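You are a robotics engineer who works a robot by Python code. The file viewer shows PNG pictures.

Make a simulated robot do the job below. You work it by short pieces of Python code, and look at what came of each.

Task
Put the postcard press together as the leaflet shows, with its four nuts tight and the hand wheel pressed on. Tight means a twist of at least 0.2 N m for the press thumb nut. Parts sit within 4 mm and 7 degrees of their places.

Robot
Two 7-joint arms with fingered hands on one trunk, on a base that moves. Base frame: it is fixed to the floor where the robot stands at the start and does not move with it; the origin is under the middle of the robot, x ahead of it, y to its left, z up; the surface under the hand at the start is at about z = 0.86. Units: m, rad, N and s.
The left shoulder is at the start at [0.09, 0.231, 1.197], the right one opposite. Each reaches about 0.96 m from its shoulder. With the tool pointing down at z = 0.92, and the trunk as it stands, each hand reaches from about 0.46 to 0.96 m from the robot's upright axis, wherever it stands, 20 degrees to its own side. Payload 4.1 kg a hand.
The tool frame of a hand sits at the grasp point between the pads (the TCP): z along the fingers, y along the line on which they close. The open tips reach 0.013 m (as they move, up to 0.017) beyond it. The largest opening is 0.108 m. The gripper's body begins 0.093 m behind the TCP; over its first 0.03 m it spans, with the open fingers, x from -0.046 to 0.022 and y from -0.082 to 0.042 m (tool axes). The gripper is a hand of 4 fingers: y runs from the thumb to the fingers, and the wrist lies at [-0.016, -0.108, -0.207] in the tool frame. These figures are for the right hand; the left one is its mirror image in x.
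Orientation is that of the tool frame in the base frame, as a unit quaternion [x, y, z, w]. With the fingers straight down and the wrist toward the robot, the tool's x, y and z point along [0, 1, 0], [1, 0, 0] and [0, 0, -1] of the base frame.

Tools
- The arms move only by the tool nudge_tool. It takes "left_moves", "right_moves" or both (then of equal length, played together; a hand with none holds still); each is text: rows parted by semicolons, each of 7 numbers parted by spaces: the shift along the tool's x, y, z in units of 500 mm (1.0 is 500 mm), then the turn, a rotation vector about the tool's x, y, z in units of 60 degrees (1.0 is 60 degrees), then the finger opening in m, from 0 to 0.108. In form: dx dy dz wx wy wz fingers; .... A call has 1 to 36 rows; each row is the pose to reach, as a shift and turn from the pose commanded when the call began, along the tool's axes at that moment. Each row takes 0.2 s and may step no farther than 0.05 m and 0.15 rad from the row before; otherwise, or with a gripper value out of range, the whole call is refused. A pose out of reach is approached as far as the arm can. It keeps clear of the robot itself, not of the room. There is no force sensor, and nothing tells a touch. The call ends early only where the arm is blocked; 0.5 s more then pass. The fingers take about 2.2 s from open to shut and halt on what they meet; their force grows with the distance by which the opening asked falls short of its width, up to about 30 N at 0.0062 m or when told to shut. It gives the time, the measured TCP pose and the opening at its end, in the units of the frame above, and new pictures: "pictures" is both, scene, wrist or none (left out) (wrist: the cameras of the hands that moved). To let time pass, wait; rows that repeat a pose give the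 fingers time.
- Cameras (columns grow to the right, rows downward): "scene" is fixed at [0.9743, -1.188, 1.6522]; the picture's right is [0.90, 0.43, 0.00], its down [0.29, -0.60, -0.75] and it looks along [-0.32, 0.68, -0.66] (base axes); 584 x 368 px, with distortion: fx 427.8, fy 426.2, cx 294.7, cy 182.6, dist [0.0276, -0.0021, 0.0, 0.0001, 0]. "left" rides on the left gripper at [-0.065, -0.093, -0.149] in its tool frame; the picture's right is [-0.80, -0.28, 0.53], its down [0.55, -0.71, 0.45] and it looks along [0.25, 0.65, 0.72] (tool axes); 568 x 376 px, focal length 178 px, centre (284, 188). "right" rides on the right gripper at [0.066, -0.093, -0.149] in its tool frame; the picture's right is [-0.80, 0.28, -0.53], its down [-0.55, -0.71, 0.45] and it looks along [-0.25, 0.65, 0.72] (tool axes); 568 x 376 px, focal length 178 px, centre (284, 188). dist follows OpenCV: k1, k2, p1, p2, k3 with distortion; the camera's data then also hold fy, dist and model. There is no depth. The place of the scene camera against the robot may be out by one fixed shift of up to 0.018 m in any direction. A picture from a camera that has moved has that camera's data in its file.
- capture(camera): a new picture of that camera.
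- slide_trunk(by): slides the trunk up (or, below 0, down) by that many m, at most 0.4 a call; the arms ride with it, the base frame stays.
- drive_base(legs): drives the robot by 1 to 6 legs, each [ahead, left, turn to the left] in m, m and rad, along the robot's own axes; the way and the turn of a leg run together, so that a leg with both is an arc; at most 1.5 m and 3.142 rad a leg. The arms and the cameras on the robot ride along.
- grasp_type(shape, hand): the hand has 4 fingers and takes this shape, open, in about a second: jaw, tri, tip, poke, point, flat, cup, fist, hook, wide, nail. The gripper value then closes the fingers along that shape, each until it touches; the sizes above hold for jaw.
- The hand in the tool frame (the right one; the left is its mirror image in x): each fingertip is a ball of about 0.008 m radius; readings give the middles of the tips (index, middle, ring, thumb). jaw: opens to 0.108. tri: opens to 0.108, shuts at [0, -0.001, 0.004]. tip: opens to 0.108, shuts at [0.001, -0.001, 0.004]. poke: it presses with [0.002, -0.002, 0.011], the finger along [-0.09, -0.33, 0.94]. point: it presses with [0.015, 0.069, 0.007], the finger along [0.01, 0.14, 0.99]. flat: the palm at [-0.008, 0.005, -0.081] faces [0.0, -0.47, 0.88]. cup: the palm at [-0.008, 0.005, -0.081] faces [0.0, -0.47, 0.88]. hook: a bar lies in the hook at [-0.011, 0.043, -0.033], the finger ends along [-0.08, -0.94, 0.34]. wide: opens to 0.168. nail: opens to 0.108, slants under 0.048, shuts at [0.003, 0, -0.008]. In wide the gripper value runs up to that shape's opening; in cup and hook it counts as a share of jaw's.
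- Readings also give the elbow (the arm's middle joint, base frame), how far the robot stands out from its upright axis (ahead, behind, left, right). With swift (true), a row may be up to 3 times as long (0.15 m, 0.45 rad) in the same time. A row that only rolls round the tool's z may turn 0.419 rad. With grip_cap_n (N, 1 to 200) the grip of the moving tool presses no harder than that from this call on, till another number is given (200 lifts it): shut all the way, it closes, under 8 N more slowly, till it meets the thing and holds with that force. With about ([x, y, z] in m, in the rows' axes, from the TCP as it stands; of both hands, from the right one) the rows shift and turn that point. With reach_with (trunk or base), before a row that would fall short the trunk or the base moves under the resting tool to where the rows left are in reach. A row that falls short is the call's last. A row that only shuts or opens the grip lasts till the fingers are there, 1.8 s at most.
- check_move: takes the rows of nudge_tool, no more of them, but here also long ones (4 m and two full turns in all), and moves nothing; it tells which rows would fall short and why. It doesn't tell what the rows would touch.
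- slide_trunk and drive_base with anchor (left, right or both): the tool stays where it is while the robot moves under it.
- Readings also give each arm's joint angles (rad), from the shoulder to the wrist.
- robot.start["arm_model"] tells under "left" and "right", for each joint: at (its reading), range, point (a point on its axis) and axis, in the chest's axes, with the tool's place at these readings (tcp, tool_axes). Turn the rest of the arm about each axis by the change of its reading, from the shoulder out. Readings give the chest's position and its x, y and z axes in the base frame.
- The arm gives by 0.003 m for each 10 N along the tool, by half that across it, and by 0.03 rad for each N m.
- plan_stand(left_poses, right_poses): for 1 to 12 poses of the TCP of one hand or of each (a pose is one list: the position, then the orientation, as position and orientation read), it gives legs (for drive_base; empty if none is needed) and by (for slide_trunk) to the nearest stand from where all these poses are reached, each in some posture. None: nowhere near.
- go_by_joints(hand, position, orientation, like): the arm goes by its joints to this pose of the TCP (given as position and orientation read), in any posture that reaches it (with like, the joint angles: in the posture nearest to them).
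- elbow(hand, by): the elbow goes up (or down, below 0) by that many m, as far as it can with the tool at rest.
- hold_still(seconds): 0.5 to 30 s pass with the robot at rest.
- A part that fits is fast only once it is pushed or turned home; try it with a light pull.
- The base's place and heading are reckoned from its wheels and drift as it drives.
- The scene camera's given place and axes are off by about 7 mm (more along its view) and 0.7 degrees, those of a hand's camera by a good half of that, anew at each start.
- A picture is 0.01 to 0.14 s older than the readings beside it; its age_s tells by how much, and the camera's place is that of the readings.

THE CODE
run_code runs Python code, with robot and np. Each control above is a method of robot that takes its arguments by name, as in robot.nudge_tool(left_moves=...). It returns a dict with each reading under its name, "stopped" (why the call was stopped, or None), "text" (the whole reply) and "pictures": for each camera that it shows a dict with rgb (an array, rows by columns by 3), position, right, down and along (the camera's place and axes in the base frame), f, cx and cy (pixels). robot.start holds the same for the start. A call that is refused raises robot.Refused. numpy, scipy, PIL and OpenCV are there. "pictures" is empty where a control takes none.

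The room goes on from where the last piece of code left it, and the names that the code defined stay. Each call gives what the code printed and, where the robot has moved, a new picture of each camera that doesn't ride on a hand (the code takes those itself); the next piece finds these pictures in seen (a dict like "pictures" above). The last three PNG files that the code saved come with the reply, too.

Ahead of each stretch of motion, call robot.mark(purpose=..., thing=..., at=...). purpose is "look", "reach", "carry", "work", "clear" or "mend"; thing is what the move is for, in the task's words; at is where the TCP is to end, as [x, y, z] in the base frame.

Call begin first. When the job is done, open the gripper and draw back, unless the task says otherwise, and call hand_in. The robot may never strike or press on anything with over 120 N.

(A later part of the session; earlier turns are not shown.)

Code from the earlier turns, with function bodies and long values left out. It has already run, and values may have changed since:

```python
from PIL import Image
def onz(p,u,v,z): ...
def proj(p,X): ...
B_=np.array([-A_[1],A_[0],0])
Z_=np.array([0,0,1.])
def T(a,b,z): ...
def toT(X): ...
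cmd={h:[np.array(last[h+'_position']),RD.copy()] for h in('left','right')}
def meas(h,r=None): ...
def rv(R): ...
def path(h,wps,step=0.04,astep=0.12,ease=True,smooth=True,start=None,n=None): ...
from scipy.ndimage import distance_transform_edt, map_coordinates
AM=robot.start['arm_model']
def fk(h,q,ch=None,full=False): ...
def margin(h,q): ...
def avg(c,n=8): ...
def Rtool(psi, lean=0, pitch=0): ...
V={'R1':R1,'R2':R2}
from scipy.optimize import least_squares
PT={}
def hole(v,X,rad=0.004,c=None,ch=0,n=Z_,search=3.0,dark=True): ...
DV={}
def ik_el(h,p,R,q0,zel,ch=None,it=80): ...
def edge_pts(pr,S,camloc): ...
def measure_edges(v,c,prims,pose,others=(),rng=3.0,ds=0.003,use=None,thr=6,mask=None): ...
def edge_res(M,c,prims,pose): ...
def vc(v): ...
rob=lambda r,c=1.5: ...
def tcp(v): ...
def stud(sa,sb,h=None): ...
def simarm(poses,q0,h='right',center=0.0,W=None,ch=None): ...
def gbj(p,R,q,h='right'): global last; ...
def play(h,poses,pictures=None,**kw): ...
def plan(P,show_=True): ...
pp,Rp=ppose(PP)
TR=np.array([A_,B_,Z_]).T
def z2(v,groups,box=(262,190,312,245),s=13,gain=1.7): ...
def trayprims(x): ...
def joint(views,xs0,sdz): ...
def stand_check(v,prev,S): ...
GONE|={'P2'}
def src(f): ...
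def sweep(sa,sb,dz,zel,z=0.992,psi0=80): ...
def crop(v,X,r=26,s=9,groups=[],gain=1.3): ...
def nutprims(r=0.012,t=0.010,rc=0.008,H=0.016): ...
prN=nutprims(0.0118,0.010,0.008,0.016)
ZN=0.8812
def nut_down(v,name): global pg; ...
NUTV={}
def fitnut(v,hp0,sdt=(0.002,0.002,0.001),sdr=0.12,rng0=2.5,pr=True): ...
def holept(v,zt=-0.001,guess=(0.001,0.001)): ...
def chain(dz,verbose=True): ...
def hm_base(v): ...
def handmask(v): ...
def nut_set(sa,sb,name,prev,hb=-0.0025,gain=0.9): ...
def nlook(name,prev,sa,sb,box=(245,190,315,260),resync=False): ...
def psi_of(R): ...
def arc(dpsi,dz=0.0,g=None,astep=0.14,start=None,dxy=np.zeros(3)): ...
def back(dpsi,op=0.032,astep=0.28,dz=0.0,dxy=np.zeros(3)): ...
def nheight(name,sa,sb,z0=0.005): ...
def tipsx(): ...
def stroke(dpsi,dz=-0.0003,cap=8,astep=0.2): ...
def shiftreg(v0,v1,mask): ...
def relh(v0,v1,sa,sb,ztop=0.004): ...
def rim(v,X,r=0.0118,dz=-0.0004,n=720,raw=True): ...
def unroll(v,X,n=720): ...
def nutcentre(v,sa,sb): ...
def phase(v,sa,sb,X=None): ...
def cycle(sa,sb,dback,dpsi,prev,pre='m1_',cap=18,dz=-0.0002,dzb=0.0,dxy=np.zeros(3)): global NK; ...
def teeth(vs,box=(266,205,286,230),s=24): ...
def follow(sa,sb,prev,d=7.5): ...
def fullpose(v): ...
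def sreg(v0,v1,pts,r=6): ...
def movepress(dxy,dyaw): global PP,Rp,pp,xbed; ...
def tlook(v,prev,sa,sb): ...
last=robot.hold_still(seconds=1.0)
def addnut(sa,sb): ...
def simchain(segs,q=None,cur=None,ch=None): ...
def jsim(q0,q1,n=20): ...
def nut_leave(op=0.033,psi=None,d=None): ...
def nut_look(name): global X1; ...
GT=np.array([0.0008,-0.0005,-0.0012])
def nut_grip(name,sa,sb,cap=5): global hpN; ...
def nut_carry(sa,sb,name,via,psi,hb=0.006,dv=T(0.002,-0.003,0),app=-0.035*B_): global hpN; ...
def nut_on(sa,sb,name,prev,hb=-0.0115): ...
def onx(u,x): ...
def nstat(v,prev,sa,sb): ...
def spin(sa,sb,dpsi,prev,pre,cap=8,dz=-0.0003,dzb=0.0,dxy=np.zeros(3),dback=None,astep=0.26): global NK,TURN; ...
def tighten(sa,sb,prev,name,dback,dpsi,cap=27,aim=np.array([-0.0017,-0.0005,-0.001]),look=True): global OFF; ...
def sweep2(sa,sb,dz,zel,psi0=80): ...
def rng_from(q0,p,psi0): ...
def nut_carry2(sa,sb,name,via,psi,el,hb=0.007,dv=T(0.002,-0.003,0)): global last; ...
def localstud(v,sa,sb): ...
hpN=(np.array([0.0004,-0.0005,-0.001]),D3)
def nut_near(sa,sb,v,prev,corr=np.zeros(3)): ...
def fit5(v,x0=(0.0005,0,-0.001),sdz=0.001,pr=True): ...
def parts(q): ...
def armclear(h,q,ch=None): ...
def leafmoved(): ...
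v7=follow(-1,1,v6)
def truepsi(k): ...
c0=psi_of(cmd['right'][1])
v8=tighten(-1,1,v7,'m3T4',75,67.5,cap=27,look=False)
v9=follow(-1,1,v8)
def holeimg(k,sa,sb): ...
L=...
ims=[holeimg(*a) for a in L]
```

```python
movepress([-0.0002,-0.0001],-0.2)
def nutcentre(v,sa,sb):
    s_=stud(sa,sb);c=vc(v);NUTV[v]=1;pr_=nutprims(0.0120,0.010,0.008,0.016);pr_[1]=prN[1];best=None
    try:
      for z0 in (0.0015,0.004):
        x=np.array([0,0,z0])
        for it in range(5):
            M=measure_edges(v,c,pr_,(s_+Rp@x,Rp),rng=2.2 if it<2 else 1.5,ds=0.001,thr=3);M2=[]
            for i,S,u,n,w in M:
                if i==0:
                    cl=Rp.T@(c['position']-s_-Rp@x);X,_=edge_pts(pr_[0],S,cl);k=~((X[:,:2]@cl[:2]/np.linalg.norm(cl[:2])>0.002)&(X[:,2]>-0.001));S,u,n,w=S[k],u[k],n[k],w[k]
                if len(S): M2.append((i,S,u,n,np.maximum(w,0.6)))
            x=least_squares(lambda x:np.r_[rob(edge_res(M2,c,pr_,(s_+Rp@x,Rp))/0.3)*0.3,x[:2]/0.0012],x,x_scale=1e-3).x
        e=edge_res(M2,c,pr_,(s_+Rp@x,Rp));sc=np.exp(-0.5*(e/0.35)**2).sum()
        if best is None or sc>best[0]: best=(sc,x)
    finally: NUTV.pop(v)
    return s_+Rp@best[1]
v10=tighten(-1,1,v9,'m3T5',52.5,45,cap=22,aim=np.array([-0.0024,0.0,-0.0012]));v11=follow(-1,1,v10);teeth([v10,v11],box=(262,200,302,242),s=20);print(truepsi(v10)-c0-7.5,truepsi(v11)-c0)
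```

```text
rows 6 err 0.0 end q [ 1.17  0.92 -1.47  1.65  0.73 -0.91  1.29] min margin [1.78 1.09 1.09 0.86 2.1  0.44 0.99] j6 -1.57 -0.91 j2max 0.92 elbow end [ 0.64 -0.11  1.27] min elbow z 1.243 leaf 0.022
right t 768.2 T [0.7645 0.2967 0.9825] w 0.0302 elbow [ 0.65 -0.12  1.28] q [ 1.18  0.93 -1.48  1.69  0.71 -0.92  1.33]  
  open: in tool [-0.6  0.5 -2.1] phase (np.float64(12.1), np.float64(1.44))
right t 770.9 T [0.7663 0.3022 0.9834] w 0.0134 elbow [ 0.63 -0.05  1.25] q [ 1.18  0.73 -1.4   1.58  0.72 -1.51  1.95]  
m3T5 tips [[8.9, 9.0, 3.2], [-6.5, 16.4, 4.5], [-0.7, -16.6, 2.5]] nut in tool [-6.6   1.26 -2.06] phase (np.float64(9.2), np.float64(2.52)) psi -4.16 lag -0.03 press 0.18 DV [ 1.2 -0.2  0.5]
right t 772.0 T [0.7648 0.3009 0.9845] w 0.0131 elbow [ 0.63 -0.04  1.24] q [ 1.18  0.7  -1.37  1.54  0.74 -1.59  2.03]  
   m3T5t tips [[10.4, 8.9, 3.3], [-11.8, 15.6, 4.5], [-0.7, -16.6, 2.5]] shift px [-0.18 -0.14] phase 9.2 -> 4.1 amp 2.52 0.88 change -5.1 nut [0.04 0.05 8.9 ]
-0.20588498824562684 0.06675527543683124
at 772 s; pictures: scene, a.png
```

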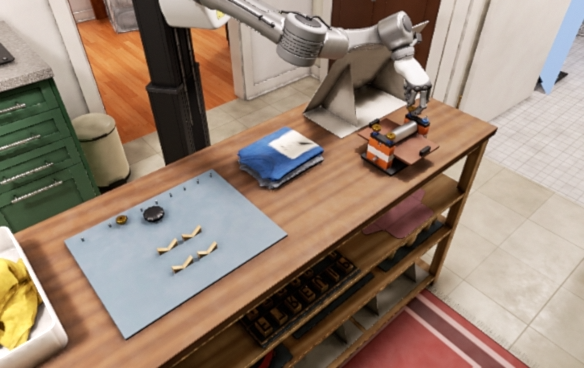

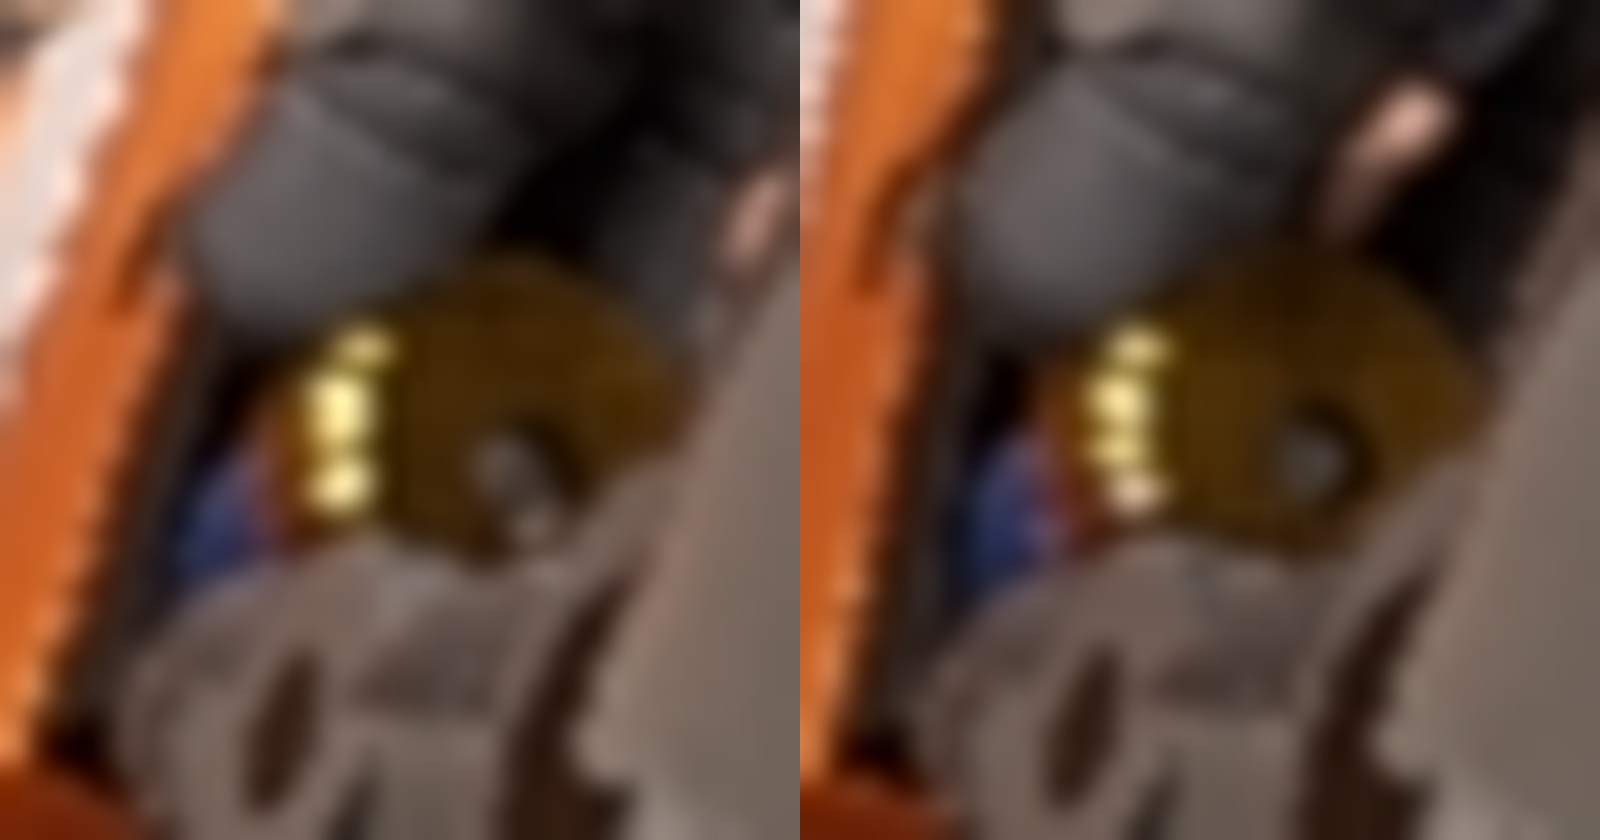

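```python
P=back(30,op=0.031,astep=0.25,dxy=-0.0016*cmd['right'][1][:,0]);p1,R1=P[-1][:2];P+=[(p1,R1,0.031),(p1,R1,0.0),(p1,R1,0.0),(p1,R1,0.0)]+arc(-22.5,g=0.0,astep=0.16,start=(p1,R1))
play('right',P,grip_cap_n=8);tlook('m3L','m3T3',-1,1);v12=follow(-1,1,'m3L');teeth(['m3L',v12],box=(262,200,302,242),s=20)
```

```text
right t 777.6 T [0.7654 0.2972 0.9829] w 0.015 elbow [ 0.63 -0.05  1.25] q [ 1.17  0.73 -1.39  1.57  0.71 -1.52  1.94]  
m3L tips [[9.6, 14.6, 4.4], [-10.5, 15.0, 4.4], [-0.2, -19.1, 3.2]] nut in tool [-1.07  1.27 -0.61] phase (np.float64(1.2), np.float64(2.21)) psi -4.06 lag 0.07 press 0.4 DV [ 0.2  0.  -0.1]
right t 778.7 T [0.7654 0.2974 0.9828] w 0.015 elbow [ 0.63 -0.04  1.24] q [ 1.17  0.69 -1.36  1.53  0.73 -1.6   2.02]  
   m3Lt tips [[9.7, 13.5, 3.4], [-10.2, 14.1, 4.1], [-0.2, -19.1, 3.2]] shift px [-0.04 -0.12] phase 1.2 -> 3.7 amp 2.21 8.57 change 2.5 nut [0.01 0.01 1.23]
at 779 s; pictures: scene, a.png
```

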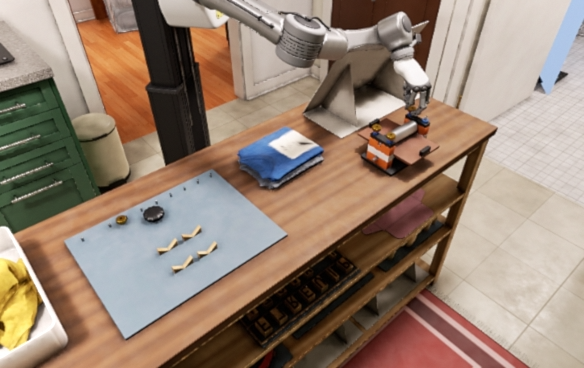

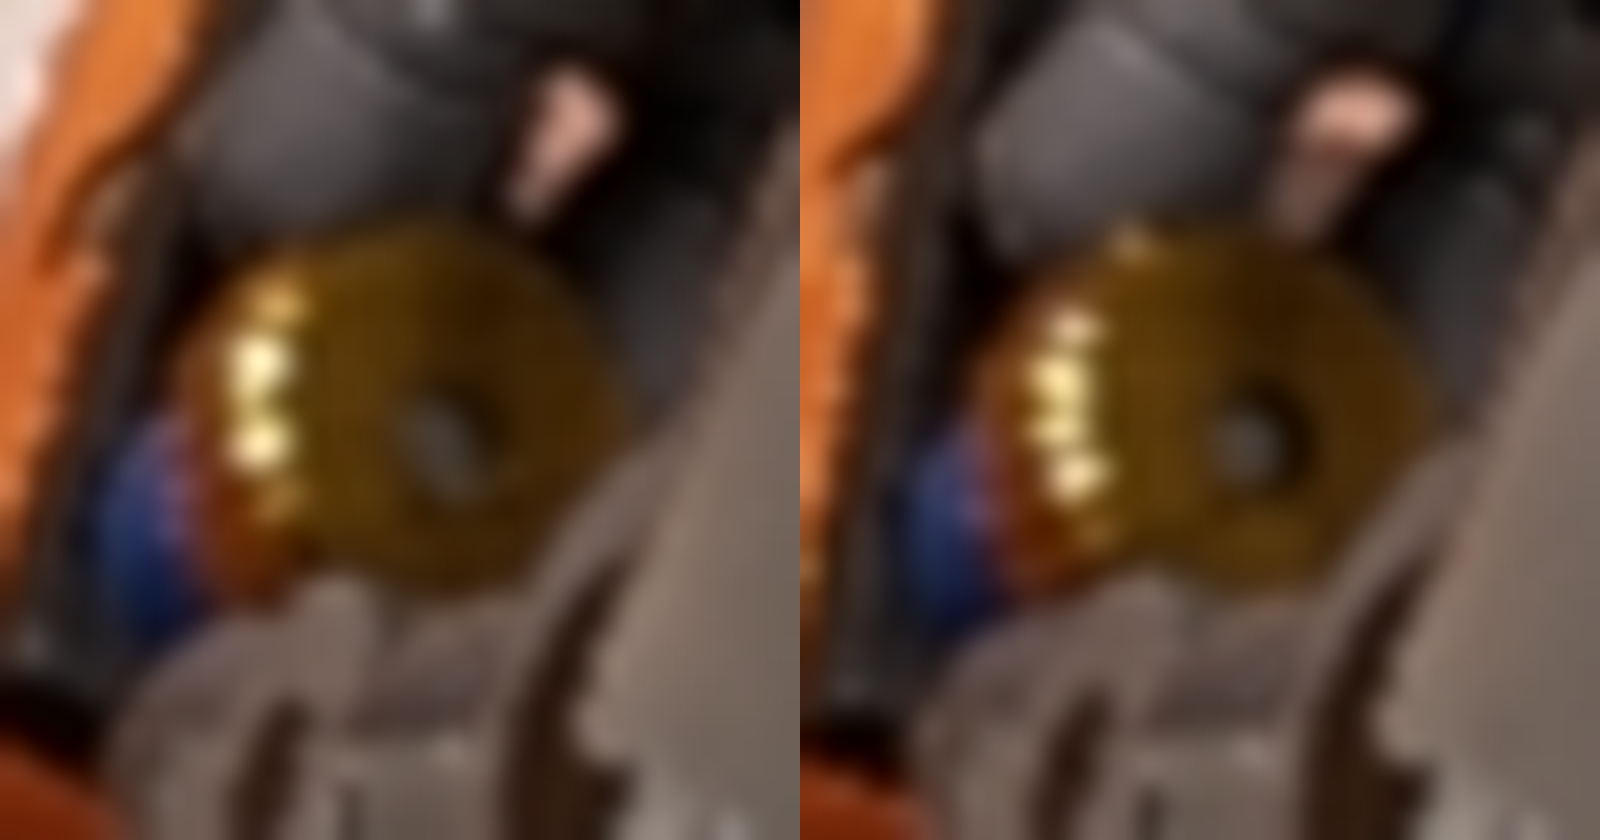

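```python
P=back(37.5,op=0.031,astep=0.25,dxy=0.0003*cmd['right'][1][:,0]);p1,R1=P[-1][:2];P+=[(p1,R1,0.031),(p1,R1,0.0),(p1,R1,0.0)]+arc(-37.5,g=0.0,astep=0.18,start=(p1,R1))
play('right',P,grip_cap_n=27);tlook('m3T6','m3Lt',-1,1)
p0,R0_=cmd['right'];play('right',[(p0,R0_,0.033)]);tlook('m3T6o','m3Lt',-1,1)
teeth(['m3Lt','m3T6','m3T6o'],box=(262,200,302,242),s=15)
```

```text
right t 783.4 T [0.7668 0.2972 0.9821] w 0.0141 elbow [ 0.63 -0.04  1.24] q [ 1.17  0.7  -1.37  1.54  0.74 -1.6   2.03]  
m3T6 tips [[9.4, 11.5, 2.9], [-3.4, 15.2, 4.3], [-0.6, -18.9, 2.9]] nut in tool [-1.94  0.06 -0.6 ] phase (np.float64(0.8), np.float64(8.07)) psi -11.61 lag 0.02 press 0.14 DV [ 1.1 -1.7  0.7]
right t 784.9 T [0.7648 0.2978 0.9818] w 0.035 elbow [ 0.63 -0.04  1.24] q [ 1.17  0.7  -1.37  1.53  0.74 -1.6   2.03]  
m3T6o tips [[8.9, 23.3, 4.0], [-8.9, 24.7, 5.4], [-1.8, -25.5, 2.5]] nut in tool [-0.67  1.14 -2.44] phase (np.float64(5.5), np.float64(2.76)) psi -11.7 lag -0.07 press 0.37 DV [ 0.1 -0.2 -0.7]
at 785 s; pictures: scene, a.png
```

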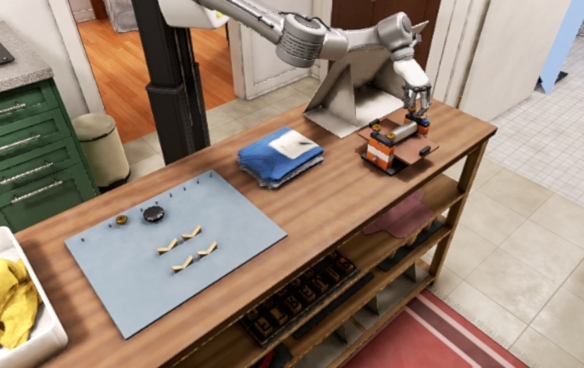

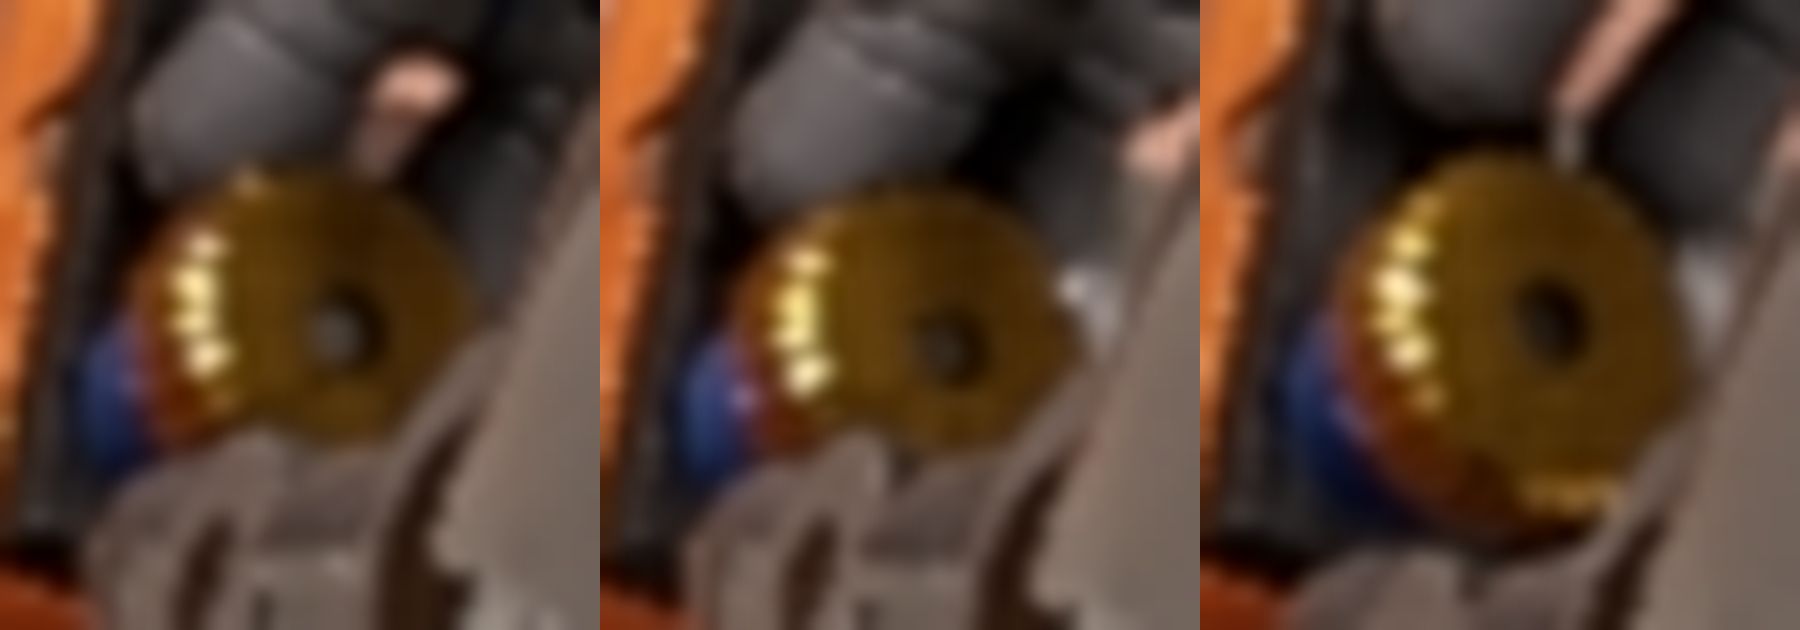

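```python
addnut(-1,1)
print(PT.keys(), GONE)
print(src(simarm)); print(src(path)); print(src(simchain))
p0,R0_=cmd['right'];print(toT(p0),psi_of(R0_),last['right_joint angles'],last['right_elbow'] if 'right_elbow' in last else [k for k in last])
print(np.array(AM['right']['range']))
print(GT, toT(PT['N3']))
```

```text
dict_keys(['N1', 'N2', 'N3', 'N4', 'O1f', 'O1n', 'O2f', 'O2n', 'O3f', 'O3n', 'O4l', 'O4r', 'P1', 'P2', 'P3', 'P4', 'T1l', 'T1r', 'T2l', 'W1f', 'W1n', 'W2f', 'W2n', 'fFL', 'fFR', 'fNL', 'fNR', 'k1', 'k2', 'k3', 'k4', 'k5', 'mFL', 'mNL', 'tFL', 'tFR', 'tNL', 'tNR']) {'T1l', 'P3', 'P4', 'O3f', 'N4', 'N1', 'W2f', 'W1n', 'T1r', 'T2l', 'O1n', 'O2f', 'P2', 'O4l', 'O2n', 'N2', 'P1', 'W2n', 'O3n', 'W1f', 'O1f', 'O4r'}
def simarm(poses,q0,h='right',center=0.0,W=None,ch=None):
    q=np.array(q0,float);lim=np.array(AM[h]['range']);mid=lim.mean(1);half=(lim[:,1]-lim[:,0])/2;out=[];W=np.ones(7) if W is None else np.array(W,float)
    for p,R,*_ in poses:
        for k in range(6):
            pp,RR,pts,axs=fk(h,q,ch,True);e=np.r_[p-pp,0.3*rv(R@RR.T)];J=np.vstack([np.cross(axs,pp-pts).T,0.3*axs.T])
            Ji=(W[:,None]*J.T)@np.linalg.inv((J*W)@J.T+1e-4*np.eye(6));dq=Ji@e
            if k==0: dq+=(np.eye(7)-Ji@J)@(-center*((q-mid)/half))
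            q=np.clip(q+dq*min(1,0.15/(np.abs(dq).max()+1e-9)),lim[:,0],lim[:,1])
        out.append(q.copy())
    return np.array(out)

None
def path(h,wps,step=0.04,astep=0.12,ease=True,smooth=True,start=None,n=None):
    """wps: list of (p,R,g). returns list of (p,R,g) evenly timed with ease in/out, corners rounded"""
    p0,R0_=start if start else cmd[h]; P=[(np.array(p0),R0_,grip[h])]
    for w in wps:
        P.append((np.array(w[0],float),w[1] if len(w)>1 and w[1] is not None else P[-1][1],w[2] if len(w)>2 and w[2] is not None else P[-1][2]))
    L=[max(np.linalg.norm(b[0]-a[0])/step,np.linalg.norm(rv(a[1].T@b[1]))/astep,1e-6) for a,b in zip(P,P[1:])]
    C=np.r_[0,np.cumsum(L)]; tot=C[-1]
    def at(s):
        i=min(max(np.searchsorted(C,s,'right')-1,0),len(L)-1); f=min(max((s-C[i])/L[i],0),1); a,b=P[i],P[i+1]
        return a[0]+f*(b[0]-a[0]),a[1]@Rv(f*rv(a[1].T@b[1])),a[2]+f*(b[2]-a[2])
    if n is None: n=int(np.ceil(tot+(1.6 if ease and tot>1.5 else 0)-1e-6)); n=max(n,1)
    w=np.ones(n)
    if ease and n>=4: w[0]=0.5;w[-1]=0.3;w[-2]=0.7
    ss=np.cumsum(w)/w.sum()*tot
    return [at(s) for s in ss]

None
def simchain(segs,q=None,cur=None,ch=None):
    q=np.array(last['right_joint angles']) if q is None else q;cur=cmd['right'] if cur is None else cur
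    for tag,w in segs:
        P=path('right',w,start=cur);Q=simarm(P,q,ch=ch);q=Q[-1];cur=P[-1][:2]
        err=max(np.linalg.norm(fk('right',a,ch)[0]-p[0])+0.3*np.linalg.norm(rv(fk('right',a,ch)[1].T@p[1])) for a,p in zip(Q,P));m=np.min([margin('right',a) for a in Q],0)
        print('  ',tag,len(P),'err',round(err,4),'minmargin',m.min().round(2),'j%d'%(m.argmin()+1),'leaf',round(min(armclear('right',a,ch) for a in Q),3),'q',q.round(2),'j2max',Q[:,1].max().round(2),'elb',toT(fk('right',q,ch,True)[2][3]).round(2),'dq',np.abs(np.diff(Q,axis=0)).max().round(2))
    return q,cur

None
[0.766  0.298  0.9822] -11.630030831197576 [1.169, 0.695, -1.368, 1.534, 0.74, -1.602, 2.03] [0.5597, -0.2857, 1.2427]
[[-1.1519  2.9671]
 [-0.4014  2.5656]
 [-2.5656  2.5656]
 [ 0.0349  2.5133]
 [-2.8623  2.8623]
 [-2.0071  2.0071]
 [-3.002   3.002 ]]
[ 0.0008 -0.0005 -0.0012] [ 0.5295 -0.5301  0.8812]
at 785 s; pictures: none, as the robot has not moved
```

```python
q0=np.array(last['right_joint angles'])
X1=np.r_[PT['N3'][:2],ZN]
for psi in (-30,-10,15,40,60):
    Rg=Rtool(psi);pg=X1-Rg@GT
    for zel in (1.1,1.16,1.22,1.28):
        best=None
        for guess in (q0,np.array([0.3,0.9,-0.9,1.5,0.3,-1.2,0.5]),np.array([-0.3,0.9,-0.3,1.5,0.,-1.2,0.])):
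            q,e=ik_el('right',pg+0.06*Z_,Rg,guess,zel)
            if best is None or e<best[1]-1e-4: best=(q,e)
        q,e=best
        Q=simarm([(pg+z*Z_,Rg) for z in (0.06,0.04,0.02,0)],q)
        print(psi,zel,round(e,4),q.round(2),'margin',np.min([margin('right',a) for a in Q]).round(2))
```

```text
-30 1.1 0.0 [-0.88  0.37  0.86  2.14  0.54 -1.16  0.62] margin 0.28
-30 1.16 0.0 [-1.03  0.49  0.72  2.14  0.53 -1.01  0.82] margin 0.12
-30 1.22 0.0074 [-1.15  0.61  0.61  2.12  0.47 -0.88  1.04] margin 0.0
-30 1.28 0.088 [-1.15  0.75  0.52  2.11  0.39 -0.75  1.28] margin 0.0
-10 1.1 0.0 [-0.87  0.37  0.97  2.09  0.86 -1.11  0.13] margin 0.29
-10 1.16 0.0 [-1.03  0.47  0.82  2.09  0.86 -0.92  0.29] margin 0.12
-10 1.22 0.0092 [-1.15  0.59  0.7   2.08  0.82 -0.73  0.47] margin 0.0
-10 1.28 0.0923 [-1.15  0.72  0.6   2.07  0.72 -0.56  0.69] margin 0.0
15 1.1 0.0 [-0.83  0.42  1.09  1.98  1.24 -1.23 -0.45] margin 0.32
15 1.16 0.0 [-0.99  0.51  0.95  1.97  1.32 -1.01 -0.38] margin 0.16
15 1.22 0.0 [-1.14  0.62  0.83  1.97  1.38 -0.8  -0.33] margin 0.01
15 1.28 0.0774 [-1.15  0.75  0.74  1.98  1.45 -0.6  -0.28] margin 0.0
40 1.1 0.0 [-0.76  0.51  1.17  1.81  1.47 -1.48 -0.92] margin 0.39
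40 1.16 0.0 [-0.94  0.6   1.03  1.81  1.61 -1.25 -0.91] margin 0.21
40 1.22 0.0 [-1.09  0.71  0.91  1.8   1.75 -1.04 -0.94] margin 0.06
40 1.28 0.0459 [-1.15  0.83  0.81  1.79  1.93 -0.85 -1.  ] margin 0.0
60 1.1 0.0 [-0.69  0.59  1.2   1.69  1.54 -1.71 -1.23] margin 0.3
60 1.16 0.0 [-0.88  0.68  1.05  1.68  1.72 -1.47 -1.24] margin 0.27
60 1.22 0.0 [-1.03  0.79  0.92  1.67  1.88 -1.27 -1.29] margin 0.12
60 1.28 0.0134 [-1.15  0.92  0.8   1.64  2.08 -1.09 -1.38] margin 0.0
at 785 s; pictures: none, as the robot has not moved
```

```python
p0,R0_=cmd['right']
Rg=Rtool(15);pg=X1-Rg@GT
for d,psi in ((0.06*Z_-0.03*B_,None),(0.075*Z_-0.06*B_,0),(0.085*Z_-0.10*B_,5)):
    pe=p0+d
    P=path('right',[(p0+0.03*Z_,R0_,0.033),(pe,R0_ if psi is None else Rtool(psi),0.033)]);Q=plan(P)
    for zel in (1.12,1.16):
        qh,e=ik_el('right',pg+0.10*Z_,Rg,np.array([-0.99,0.51,0.95,1.97,1.32,-1.01,-0.38]),zel)
        print(zel,qh.round(2),e);
        Qj=np.linspace(Q[-1],qh,21);Ps=np.array([toT(fk('right',q)[0]) for q in Qj]);print(Ps[::2].round(3).tolist());print('leaf',min(armclear('right',q) for q in Qj).round(3),'tilt',max(np.degrees(np.arccos(-fk('right',q)[1][2,2])) for q in Qj).round(1))
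```

```text
rows 4 err 0.0 end q [ 1.2   0.81 -1.31  1.68  0.8  -1.67  2.  ] min margin [1.76 1.11 1.21 0.83 2.06 0.34 0.99] j6 -1.67 -1.6 j2max 0.81 elbow end [ 0.64 -0.07  1.27] min elbow z 1.249 leaf 0.031
1.12 [-0.87  0.46  1.14  2.03  1.29 -1.27 -0.39] 1.7770491289157703e-16
[[0.766, 0.268, 1.042], [0.715, 0.265, 0.993], [0.679, 0.25, 0.961], [0.661, 0.218, 0.938], [0.658, 0.168, 0.919], [0.663, 0.095, 0.899], [0.667, -0.001, 0.88], [0.661, -0.12, 0.869], [0.637, -0.255, 0.875], [0.592, -0.397, 0.909], [0.53, -0.531, 0.98]]
code323:9: RuntimeWarning: invalid value encountered in arccos
  Qj=np.linspace(Q[-1],qh,21);Ps=np.array([toT(fk('right',q)[0]) for q in Qj]);print(Ps[::2].round(3).tolist());print('leaf',min(armclear('right',q) for q in Qj).round(3),'tilt',max(np.degrees(np.arccos(-fk('right',q)[1][2,2])) for q in Qj).round(1))
leaf 0.019 tilt nan
1.16 [-0.99  0.51  1.06  2.03  1.34 -1.12 -0.35] 2.3931638543945417e-16
[[0.766, 0.268, 1.042], [0.713, 0.261, 0.984], [0.674, 0.242, 0.944], [0.652, 0.208, 0.916], [0.644, 0.156, 0.893], [0.645, 0.083, 0.873], [0.647, -0.012, 0.856], [0.64, -0.13, 0.848], [0.618, -0.263, 0.86], [0.581, -0.401, 0.901], [0.53, -0.531, 0.98]]
leaf 0.014 tilt nan
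rows 5 err 0.0 end q [ 1.18  0.95 -1.31  1.83  0.78 -1.55  1.85] min margin [1.77 1.11 1.21 0.68 2.08 0.39 0.99] j6 -1.62 -1.55 j2max 0.95 elbow end [ 0.65 -0.12  1.29] min elbow z 1.249 leaf 0.032
1.12 [-0.87  0.46  1.14  2.03  1.29 -1.27 -0.39] 1.7770491289157703e-16
[[0.766, 0.238, 1.057], [0.721, 0.241, 1.017], [0.691, 0.23, 0.99], [0.676, 0.202, 0.968], [0.675, 0.155, 0.948], [0.68, 0.086, 0.927], [0.683, -0.007, 0.906], [0.675, -0.122, 0.891], [0.648, -0.255, 0.891], [0.599, -0.396, 0.918], [0.53, -0.531, 0.98]]
leaf 0.031 tilt nan
1.16 [-0.99  0.51  1.06  2.03  1.34 -1.12 -0.35] 2.3931638543945417e-16
[[0.766, 0.238, 1.057], [0.72, 0.236, 1.008], [0.686, 0.221, 0.972], [0.666, 0.192, 0.946], [0.66, 0.144, 0.923], [0.661, 0.075, 0.9], [0.662, -0.017, 0.881], [0.653, -0.13, 0.869], [0.63, -0.261, 0.875], [0.588, -0.399, 0.909], [0.53, -0.531, 0.98]]
leaf 0.021 tilt nan
rows 6 err 0.0 end q [ 1.15  1.08 -1.3   1.95  0.78 -1.49  1.78] min margin [1.77 1.11 1.21 0.56 2.09 0.39 1.  ] j6 -1.61 -1.49 j2max 1.08 elbow end [ 0.65 -0.17  1.3 ] min elbow z 1.25 leaf 0.033
1.12 [-0.87  0.46  1.14  2.03  1.29 -1.27 -0.39] 1.7770491289157703e-16
[[0.766, 0.198, 1.067], [0.727, 0.207, 1.034], [0.699, 0.201, 1.009], [0.686, 0.178, 0.989], [0.684, 0.136, 0.97], [0.689, 0.072, 0.949], [0.692, -0.016, 0.927], [0.683, -0.127, 0.909], [0.655, -0.257, 0.905], [0.604, -0.396, 0.925], [0.53, -0.531, 0.98]]
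leaf 0.033 tilt nan
1.16 [-0.99  0.51  1.06  2.03  1.34 -1.12 -0.35] 2.3931638543945417e-16
[[0.766, 0.198, 1.067], [0.724, 0.202, 1.024], [0.693, 0.193, 0.992], [0.676, 0.169, 0.967], [0.669, 0.126, 0.944], [0.67, 0.062, 0.922], [0.67, -0.024, 0.901], [0.661, -0.134, 0.887], [0.637, -0.261, 0.889], [0.593, -0.398, 0.916], [0.53, -0.531, 0.98]]
leaf 0.02 tilt nan
at 785 s; pictures: none, as the robot has not moved
```

```python
p0,R0_=cmd['right']
for pe,psi in ((T(0.75,0.10,1.06),5),(T(0.73,0.0,1.06),10),(T(0.70,-0.1,1.06),12),(T(0.66,-0.2,1.05),15),(T(0.62,-0.3,1.04),15),(pg+0.1*Z_,15)):
    P=path('right',[(p0+0.03*Z_,R0_,0.033),(p0+0.07*Z_-0.05*B_,R0_,0.033),(pe,Rtool(psi),0.033)]);Q=plan(P);print('dq',np.abs(np.diff(Q,axis=0)).max().round(2))
    for zel in (1.14,):
        qh,e=ik_el('right',pg+0.10*Z_,Rg,np.array([-0.99,0.51,0.95,1.97,1.32,-1.01,-0.38]),zel)
        Qj=np.linspace(Q[-1],qh,21);Ps=np.array([toT(fk('right',q)[0]) for q in Qj]);print(Ps[::2].round(3).tolist());print('leaf',min(armclear('right',q) for q in Qj).round(3))
```

```text
rows 8 err 0.0 end q [ 1.02  1.32 -1.27  2.18  0.72 -1.42  1.81] min margin [1.77 1.11 1.21 0.34 2.05 0.32 1.  ] j6 -1.69 -1.42 j2max 1.32 elbow end [ 0.62 -0.26  1.32] min elbow z 1.251 leaf 0.035
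dq 0.13
[[0.75, 0.1, 1.06], [0.719, 0.119, 1.033], [0.695, 0.124, 1.011], [0.682, 0.113, 0.994], [0.678, 0.083, 0.977], [0.681, 0.031, 0.959], [0.683, -0.044, 0.939], [0.676, -0.144, 0.923], [0.652, -0.264, 0.917], [0.603, -0.397, 0.933], [0.53, -0.531, 0.98]]
leaf 0.026
rows 11 err 0.0 end q [ 0.86  1.63 -1.28  2.34  0.63 -1.18  1.76] min margin [1.77 0.94 1.21 0.17 2.05 0.32 1.  ] j6 -1.68 -1.18 j2max 1.63 elbow end [ 0.57 -0.36  1.37] min elbow z 1.251 leaf 0.034
dq 0.13
[[0.73, 0.0, 1.06], [0.712, 0.032, 1.04], [0.696, 0.052, 1.023], [0.687, 0.056, 1.01], [0.686, 0.039, 0.997], [0.691, -0.0, 0.982], [0.695, -0.066, 0.966], [0.689, -0.157, 0.949], [0.664, -0.271, 0.939], [0.612, -0.4, 0.946], [0.53, -0.531, 0.98]]
leaf 0.066
rows 13 err 0.0 end q [ 0.67  1.94 -1.34  2.44  0.45 -0.87  1.83] min margin [1.77 0.63 1.21 0.07 2.05 0.32 1.  ] j6 -1.69 -0.87 j2max 1.94 elbow end [ 0.5  -0.41  1.44] min elbow z 1.251 leaf 0.035
dq 0.15
[[0.7, -0.1, 1.06], [0.698, -0.055, 1.04], [0.693, -0.02, 1.023], [0.69, -0.0, 1.011], [0.693, -0.002, 1.002], [0.701, -0.03, 0.992], [0.707, -0.086, 0.98], [0.702, -0.171, 0.965], [0.677, -0.281, 0.954], [0.621, -0.405, 0.956], [0.53, -0.531, 0.98]]
leaf 0.121
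rows 16 err 0.0 end q [ 0.57  2.19 -1.6   2.38 -0.09 -0.49  2.14] min margin [1.71 0.38 0.96 0.03 2.05 0.32 0.86] j6 -1.69 -0.49 j2max 2.19 elbow end [ 0.43 -0.42  1.51] min elbow z 1.251 leaf 0.035
dq 0.17
[[0.66, -0.2, 1.05], [0.684, -0.141, 1.028], [0.696, -0.087, 1.009], [0.705, -0.049, 0.996], [0.714, -0.035, 0.989], [0.725, -0.052, 0.982], [0.732, -0.103, 0.973], [0.725, -0.185, 0.962], [0.694, -0.292, 0.954], [0.63, -0.412, 0.956], [0.53, -0.531, 0.98]]
leaf 0.16
rows 19 err 0.0 end q [ 0.89  2.35 -2.07  2.19 -0.75 -0.21  2.59] min margin [1.67 0.21 0.49 0.   2.05 0.32 0.41] j6 -1.69 -0.21 j2max 2.35 elbow end [ 0.36 -0.45  1.52] min elbow z 1.251 leaf 0.035
dq 0.25
[[0.62, -0.3, 1.04], [0.689, -0.224, 1.04], [0.73, -0.139, 1.03], [0.751, -0.068, 1.018], [0.763, -0.028, 1.009], [0.774, -0.03, 0.999], [0.779, -0.076, 0.984], [0.767, -0.162, 0.964], [0.726, -0.277, 0.948], [0.647, -0.407, 0.948], [0.53, -0.531, 0.98]]
leaf 0.162
rows 25 err 0.0304 end q [ 0.3   2.13 -2.09  1.66 -1.84 -0.81  3.  ] min margin [1.46 0.25 0.35 0.   1.01 0.32 0.  ] j6 -1.69 -0.31 j2max 2.32 elbow end [ 0.44 -0.42  1.5 ] min elbow z 1.251 leaf 0.031
dq 0.32
[[0.551, -0.551, 0.989], [0.66, -0.433, 0.94], [0.731, -0.33, 0.917], [0.775, -0.267, 0.909], [0.796, -0.249, 0.905], [0.794, -0.268, 0.896], [0.769, -0.308, 0.885], [0.726, -0.358, 0.879], [0.669, -0.413, 0.889], [0.604, -0.472, 0.921], [0.53, -0.531, 0.98]]
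leaf 0.311
at 785 s; pictures: none, as the robot has not moved
```

```python
p0,R0_=cmd['right']
pe=T(0.73,0.0,1.07)
robot.mark(purpose='clear',thing='press thumb nut',at=pe.tolist())
P=[(p0+0.012*Z_,R0_,0.033)]+path('right',[(p0+0.035*Z_,R0_,0.033),(p0+0.072*Z_-0.05*B_,R0_,0.033),(pe,Rtool(10),0.033)],start=(p0+0.012*Z_,R0_));Q=plan(P)
play('right',P,grip_cap_n=5)
print(last['right_joint angles'],last['stopped'])
q0=np.array(last['right_joint angles'])
qh,e=ik_el('right',pg+0.11*Z_,Rg,np.array([-0.99,0.51,0.95,1.97,1.32,-1.01,-0.38]),1.15);print(qh.round(2),e)
Qj=np.linspace(q0,qh,21);Ps=np.array([toT(fk('right',q)[0]) for q in Qj]);print(Ps[::2].round(3).tolist());print('leaf',min(armclear('right',q) for q in Qj).round(3))
print([np.degrees(np.arccos(np.clip(-fk('right',q)[1][2,2],-1,1))).round(0) for q in Qj[::2]])
print(leafmoved())
```

```text
rows 12 err 0.0 end q [ 0.87  1.64 -1.26  2.35  0.66 -1.19  1.75] min margin [1.77 0.93 1.21 0.16 2.05 0.32 0.99] j6 -1.69 -1.19 j2max 1.64 elbow end [ 0.57 -0.36  1.38] min elbow z 1.247 leaf 0.03
right t 787.8 T [ 0.7285 -0.0011  1.071 ] w 0.0347 elbow [ 0.57 -0.36  1.37] q [ 0.86  1.64 -1.25  2.38  0.65 -1.21  1.77]  
[0.86, 1.637, -1.25, 2.375, 0.649, -1.211, 1.766] None
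[-0.96  0.5   1.1   2.04  1.33 -1.18 -0.34] 2.972681343102654e-16
[[0.724, -0.001, 1.072], [0.706, 0.03, 1.05], [0.69, 0.048, 1.032], [0.681, 0.051, 1.017], [0.68, 0.034, 1.004], [0.684, -0.005, 0.988], [0.688, -0.07, 0.971], [0.683, -0.16, 0.955], [0.659, -0.273, 0.946], [0.609, -0.401, 0.954], [0.53, -0.531, 0.99]]
leaf 0.073
[np.float64(0.0), np.float64(4.0), np.float64(8.0), np.float64(12.0), np.float64(15.0), np.float64(18.0), np.float64(19.0), np.float64(18.0), np.float64(15.0), np.float64(9.0), np.float64(0.0)]
   leaflet px [array([2.63, 0.86]), array([ 0.03, -0.01]), array([-0.02,  0.02])]
0.02
at 788 s; pictures: scene
```

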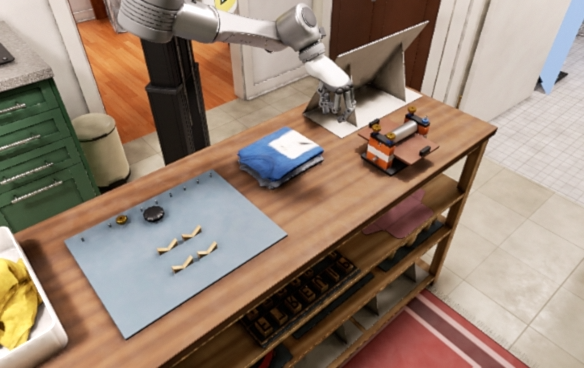

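```python
robot.mark(purpose='reach',thing='press thumb nut',at=pg.tolist())
gbj(pg+0.11*Z_,Rg,qh)
cmd['right'][0]=meas('right',last)[0]
print(last['stopped'])
P=path('right',[(pg+0.026*Z_,Rg,0.033)],step=0.03);plan(P);play('right',P)
nut_look('m4h')
print(leafmoved())
```

```text
right t 792.3 T [ 0.531  -0.5306  0.9892] w 0.0343 elbow [ 0.11 -0.46  1.14] q [-0.93  0.48  1.13  2.06  1.32 -1.22 -0.34]  
None
rows 5 err 0.0 end q [-0.84  0.42  1.    1.93  1.22 -1.13 -0.47] min margin [0.24 0.82 1.47 0.48 1.57 0.8  2.53] j6 -1.21 -1.13 j2max 0.48 elbow end [ 0.12 -0.43  1.1 ] min elbow z 1.101 leaf 0.493
right t 793.6 T [ 0.5278 -0.5316  0.9058] w 0.0343 elbow [ 0.12 -0.42  1.08] q [-0.8   0.39  1.06  1.94  1.2  -1.2  -0.49]  
 moved mm [-1.47  0.21 -0.01] 37 0.36
[ 0.5269 -0.5302  0.8812] in tool [ 0.1426 -4.6182 22.1218] [[0.0089, 0.0233, 0.004], [-0.01, 0.0238, 0.004], [-0.0268, -0.0077, -0.0588], [-0.0028, -0.0255, 0.0036]]
   leaflet px [array([-0.03, -0.03]), array([-0.15,  0.06]), array([-0.01,  0.01])]
0.01
at 794 s; pictures: scene, a.png
```

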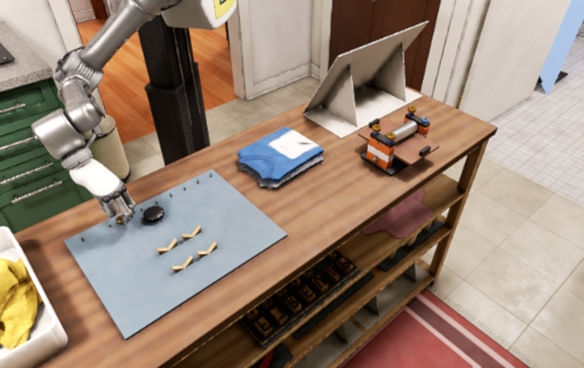

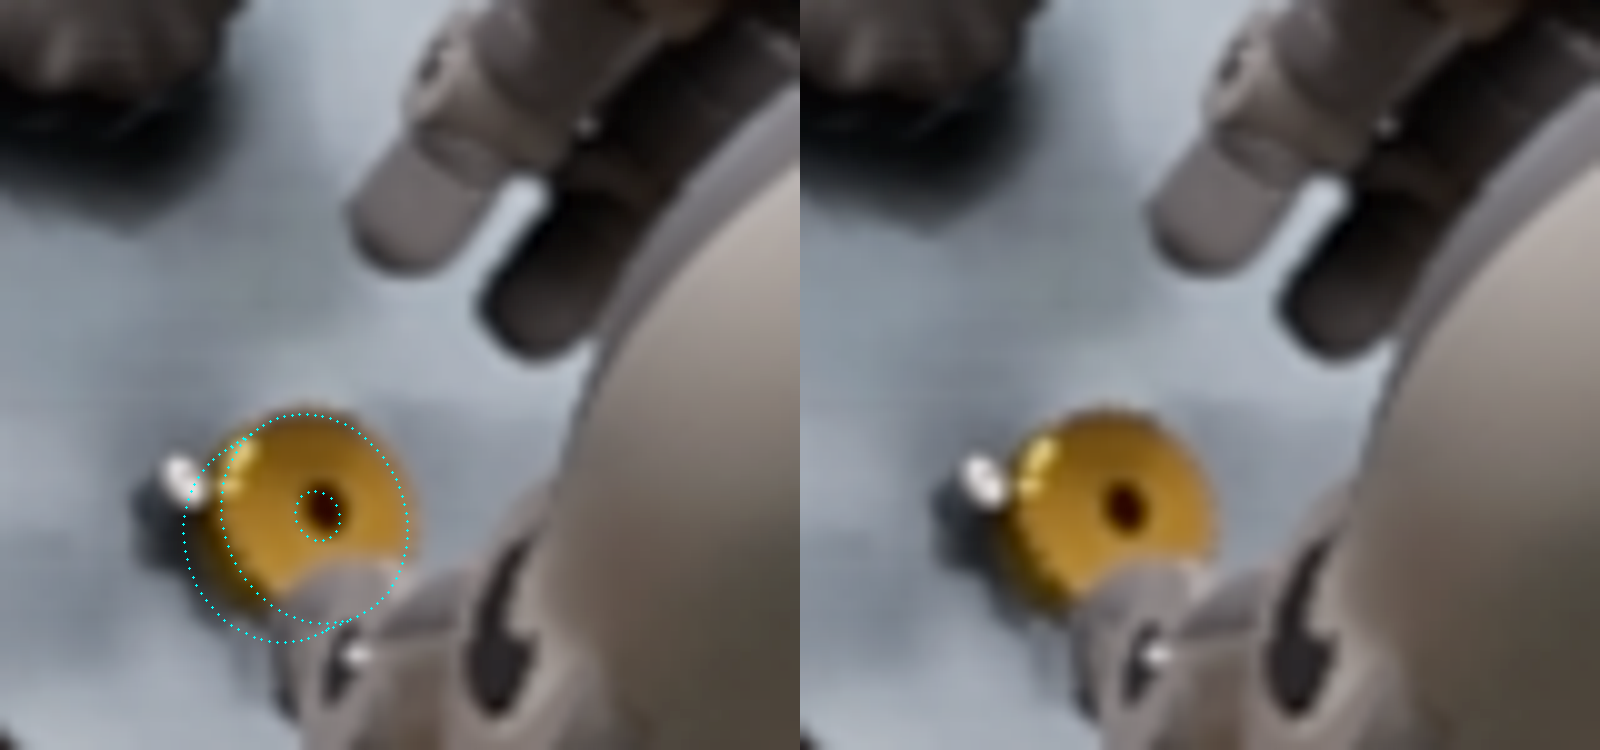

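```python
p,R=tcp('m4h');print(toT(p),psi_of(R),np.degrees(rv(Rg.T@R)),toT(cmd['right'][0]),np.degrees(rv(Rg.T@cmd['right'][1])))
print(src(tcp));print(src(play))
u,s=hole('m4h',X1,0.0028,c=vc('m4h'),search=8);Xh=onz(vc('m4h'),*u,ZN);print(u,s,toT(Xh),R.T@(Xh-p)*1000)
z2('m4h',[(prN,(Xh,TR),(0,255,255))],box=(240,180,320,255),s=10,gain=1.2)
```

```text
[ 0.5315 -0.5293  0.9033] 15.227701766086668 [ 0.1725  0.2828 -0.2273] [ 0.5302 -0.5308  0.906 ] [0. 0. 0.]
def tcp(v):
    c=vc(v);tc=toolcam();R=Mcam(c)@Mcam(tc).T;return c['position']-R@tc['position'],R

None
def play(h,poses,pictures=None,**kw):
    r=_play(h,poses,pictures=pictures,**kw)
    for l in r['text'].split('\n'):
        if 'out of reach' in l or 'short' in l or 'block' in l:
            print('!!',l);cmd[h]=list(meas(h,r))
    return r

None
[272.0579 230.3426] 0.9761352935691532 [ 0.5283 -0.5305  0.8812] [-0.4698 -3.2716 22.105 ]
at 794 s; pictures: a.png
```

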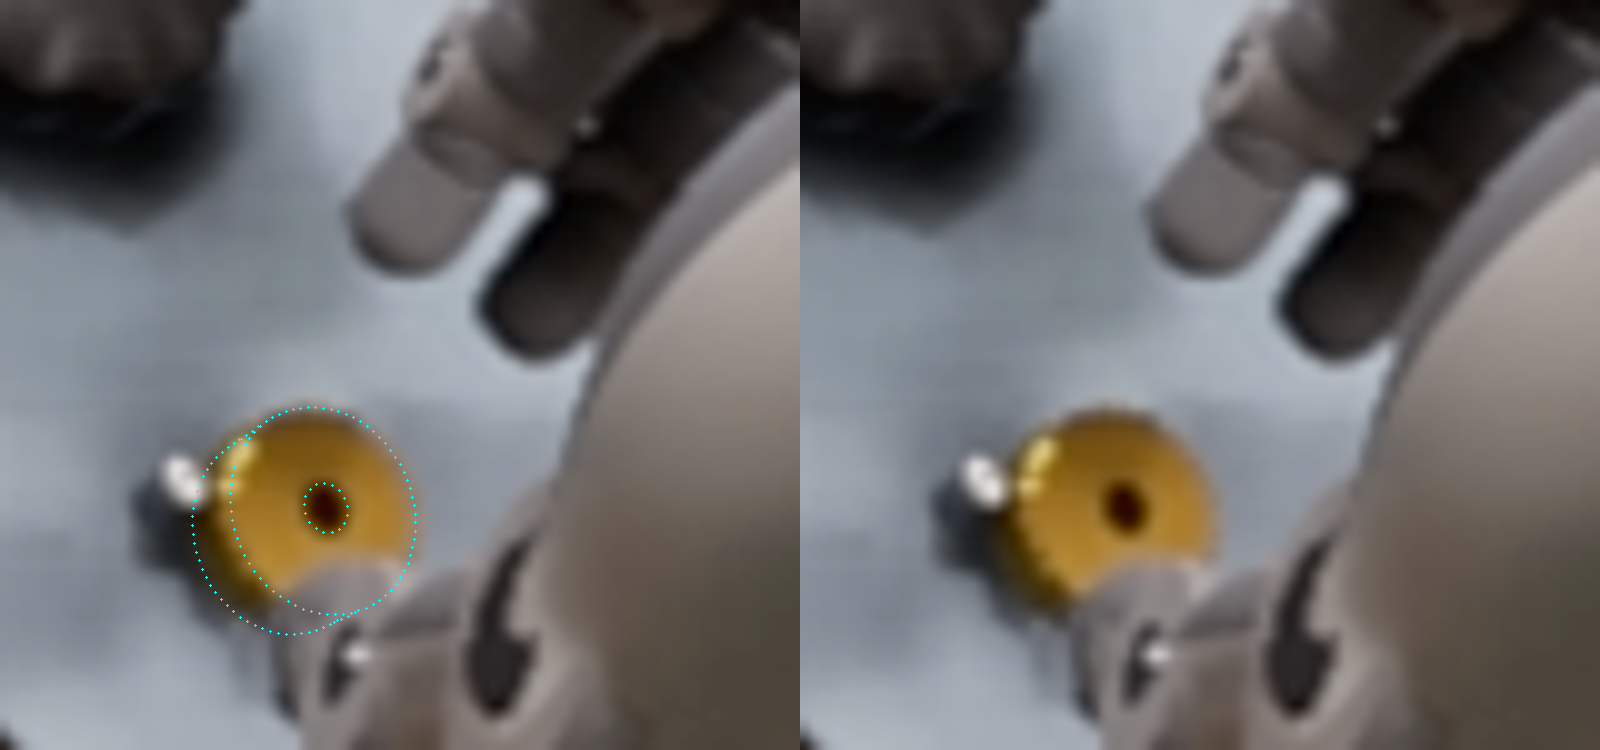

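```python
X1=Xh.copy()
nut_down('m4h','m4a')
u,s=hole('m4a',X1,0.0028,c=vc('m4a'),search=8);p,R=tcp('m4a');Xh2=onz(vc('m4a'),*u,ZN);print(u,s,toT(Xh2),R.T@(Xh2-p)*1000)
```

```text
right t 794.8 T [ 0.5282 -0.5314  0.8817] w 0.0343 elbow [ 0.13 -0.41  1.08] q [-0.78  0.37  1.03  1.9   1.18 -1.17 -0.53]  
 moved mm [0. 0. 0.] 0 nan
[ 0.5313 -0.5309  0.8801] in tool [ 1.1882 -2.7303 -1.1285] [[0.0089, 0.0233, 0.004], [-0.01, 0.0238, 0.004], [-0.0268, -0.0077, -0.0588], [-0.0028, -0.0255, 0.0036]]
[282.9761 222.3664] 1.0250514747573294 [ 0.5302 -0.5312  0.8812] [ 0.0345 -1.0722 -1.1344]
at 795 s; pictures: scene, a.png
```

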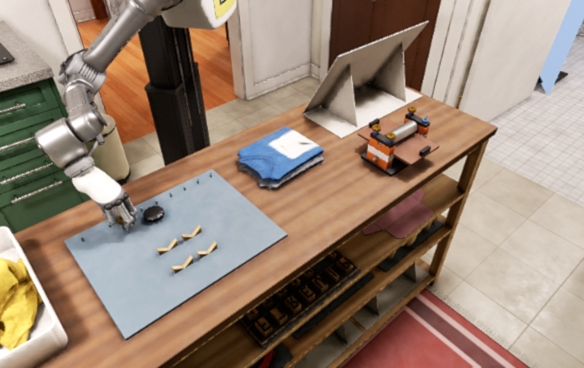

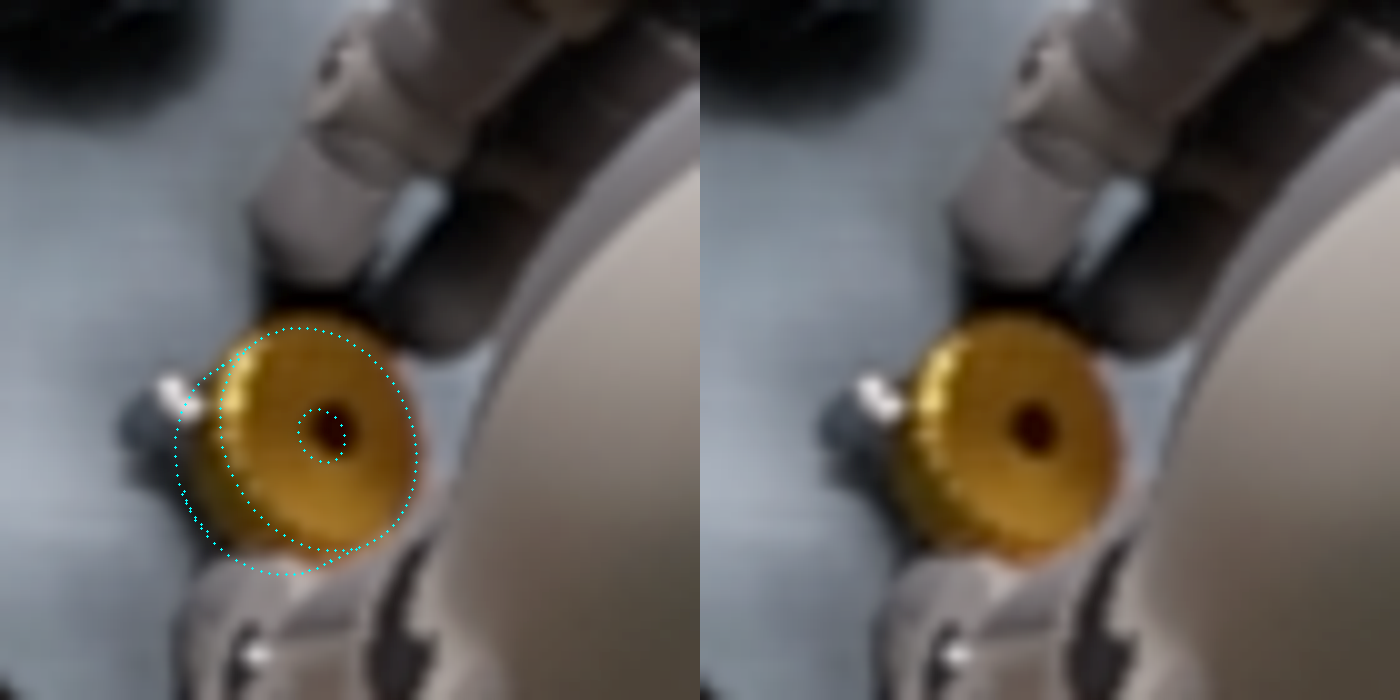

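```python
GONE.add('N3')
nut_grip('m4',1,1)
print(hpN[0]*1000)
```

```text
right t 796.1 T [ 0.5282 -0.5318  0.8817] w 0.0201 elbow [ 0.12 -0.42  1.08] q [-0.78  0.37  1.03  1.9   1.18 -1.17 -0.53]  
[[0.0085, 0.0176, 0.004], [-0.0085, 0.0145, 0.0042], [-0.0267, -0.0078, -0.0617], [-0.0014, -0.0188, 0.0029]]
right t 797.4 T [ 0.5267 -0.5337  0.9086] w 0.0187 elbow [ 0.12 -0.42  1.09] q [-0.81  0.39  1.06  1.94  1.21 -1.2  -0.49]  
[[0.0101, 0.0163, 0.0047], [-0.0085, 0.0145, 0.0042], [-0.0267, -0.0062, -0.0665], [-0.0014, -0.0188, 0.0029]]
 in hand mm [ 0.63  1.15 -0.99] up [-0.088 -0.03  -0.996] sd [ 0.4  0.6  0.9 41.8 31.7] 98 0.2
[ 0.8558  1.0754 -1.    ]
 in hand mm [ 0.57  0.89 -0.71] up [-0.093 -0.041 -0.995] sd [ 0.3  0.6  0.9 38.4 27. ] 98 0.2
[ 1.4017  0.7946 -1.    ]
[ 0.985   0.8421 -0.8534]
at 797 s; pictures: scene, a.png
```

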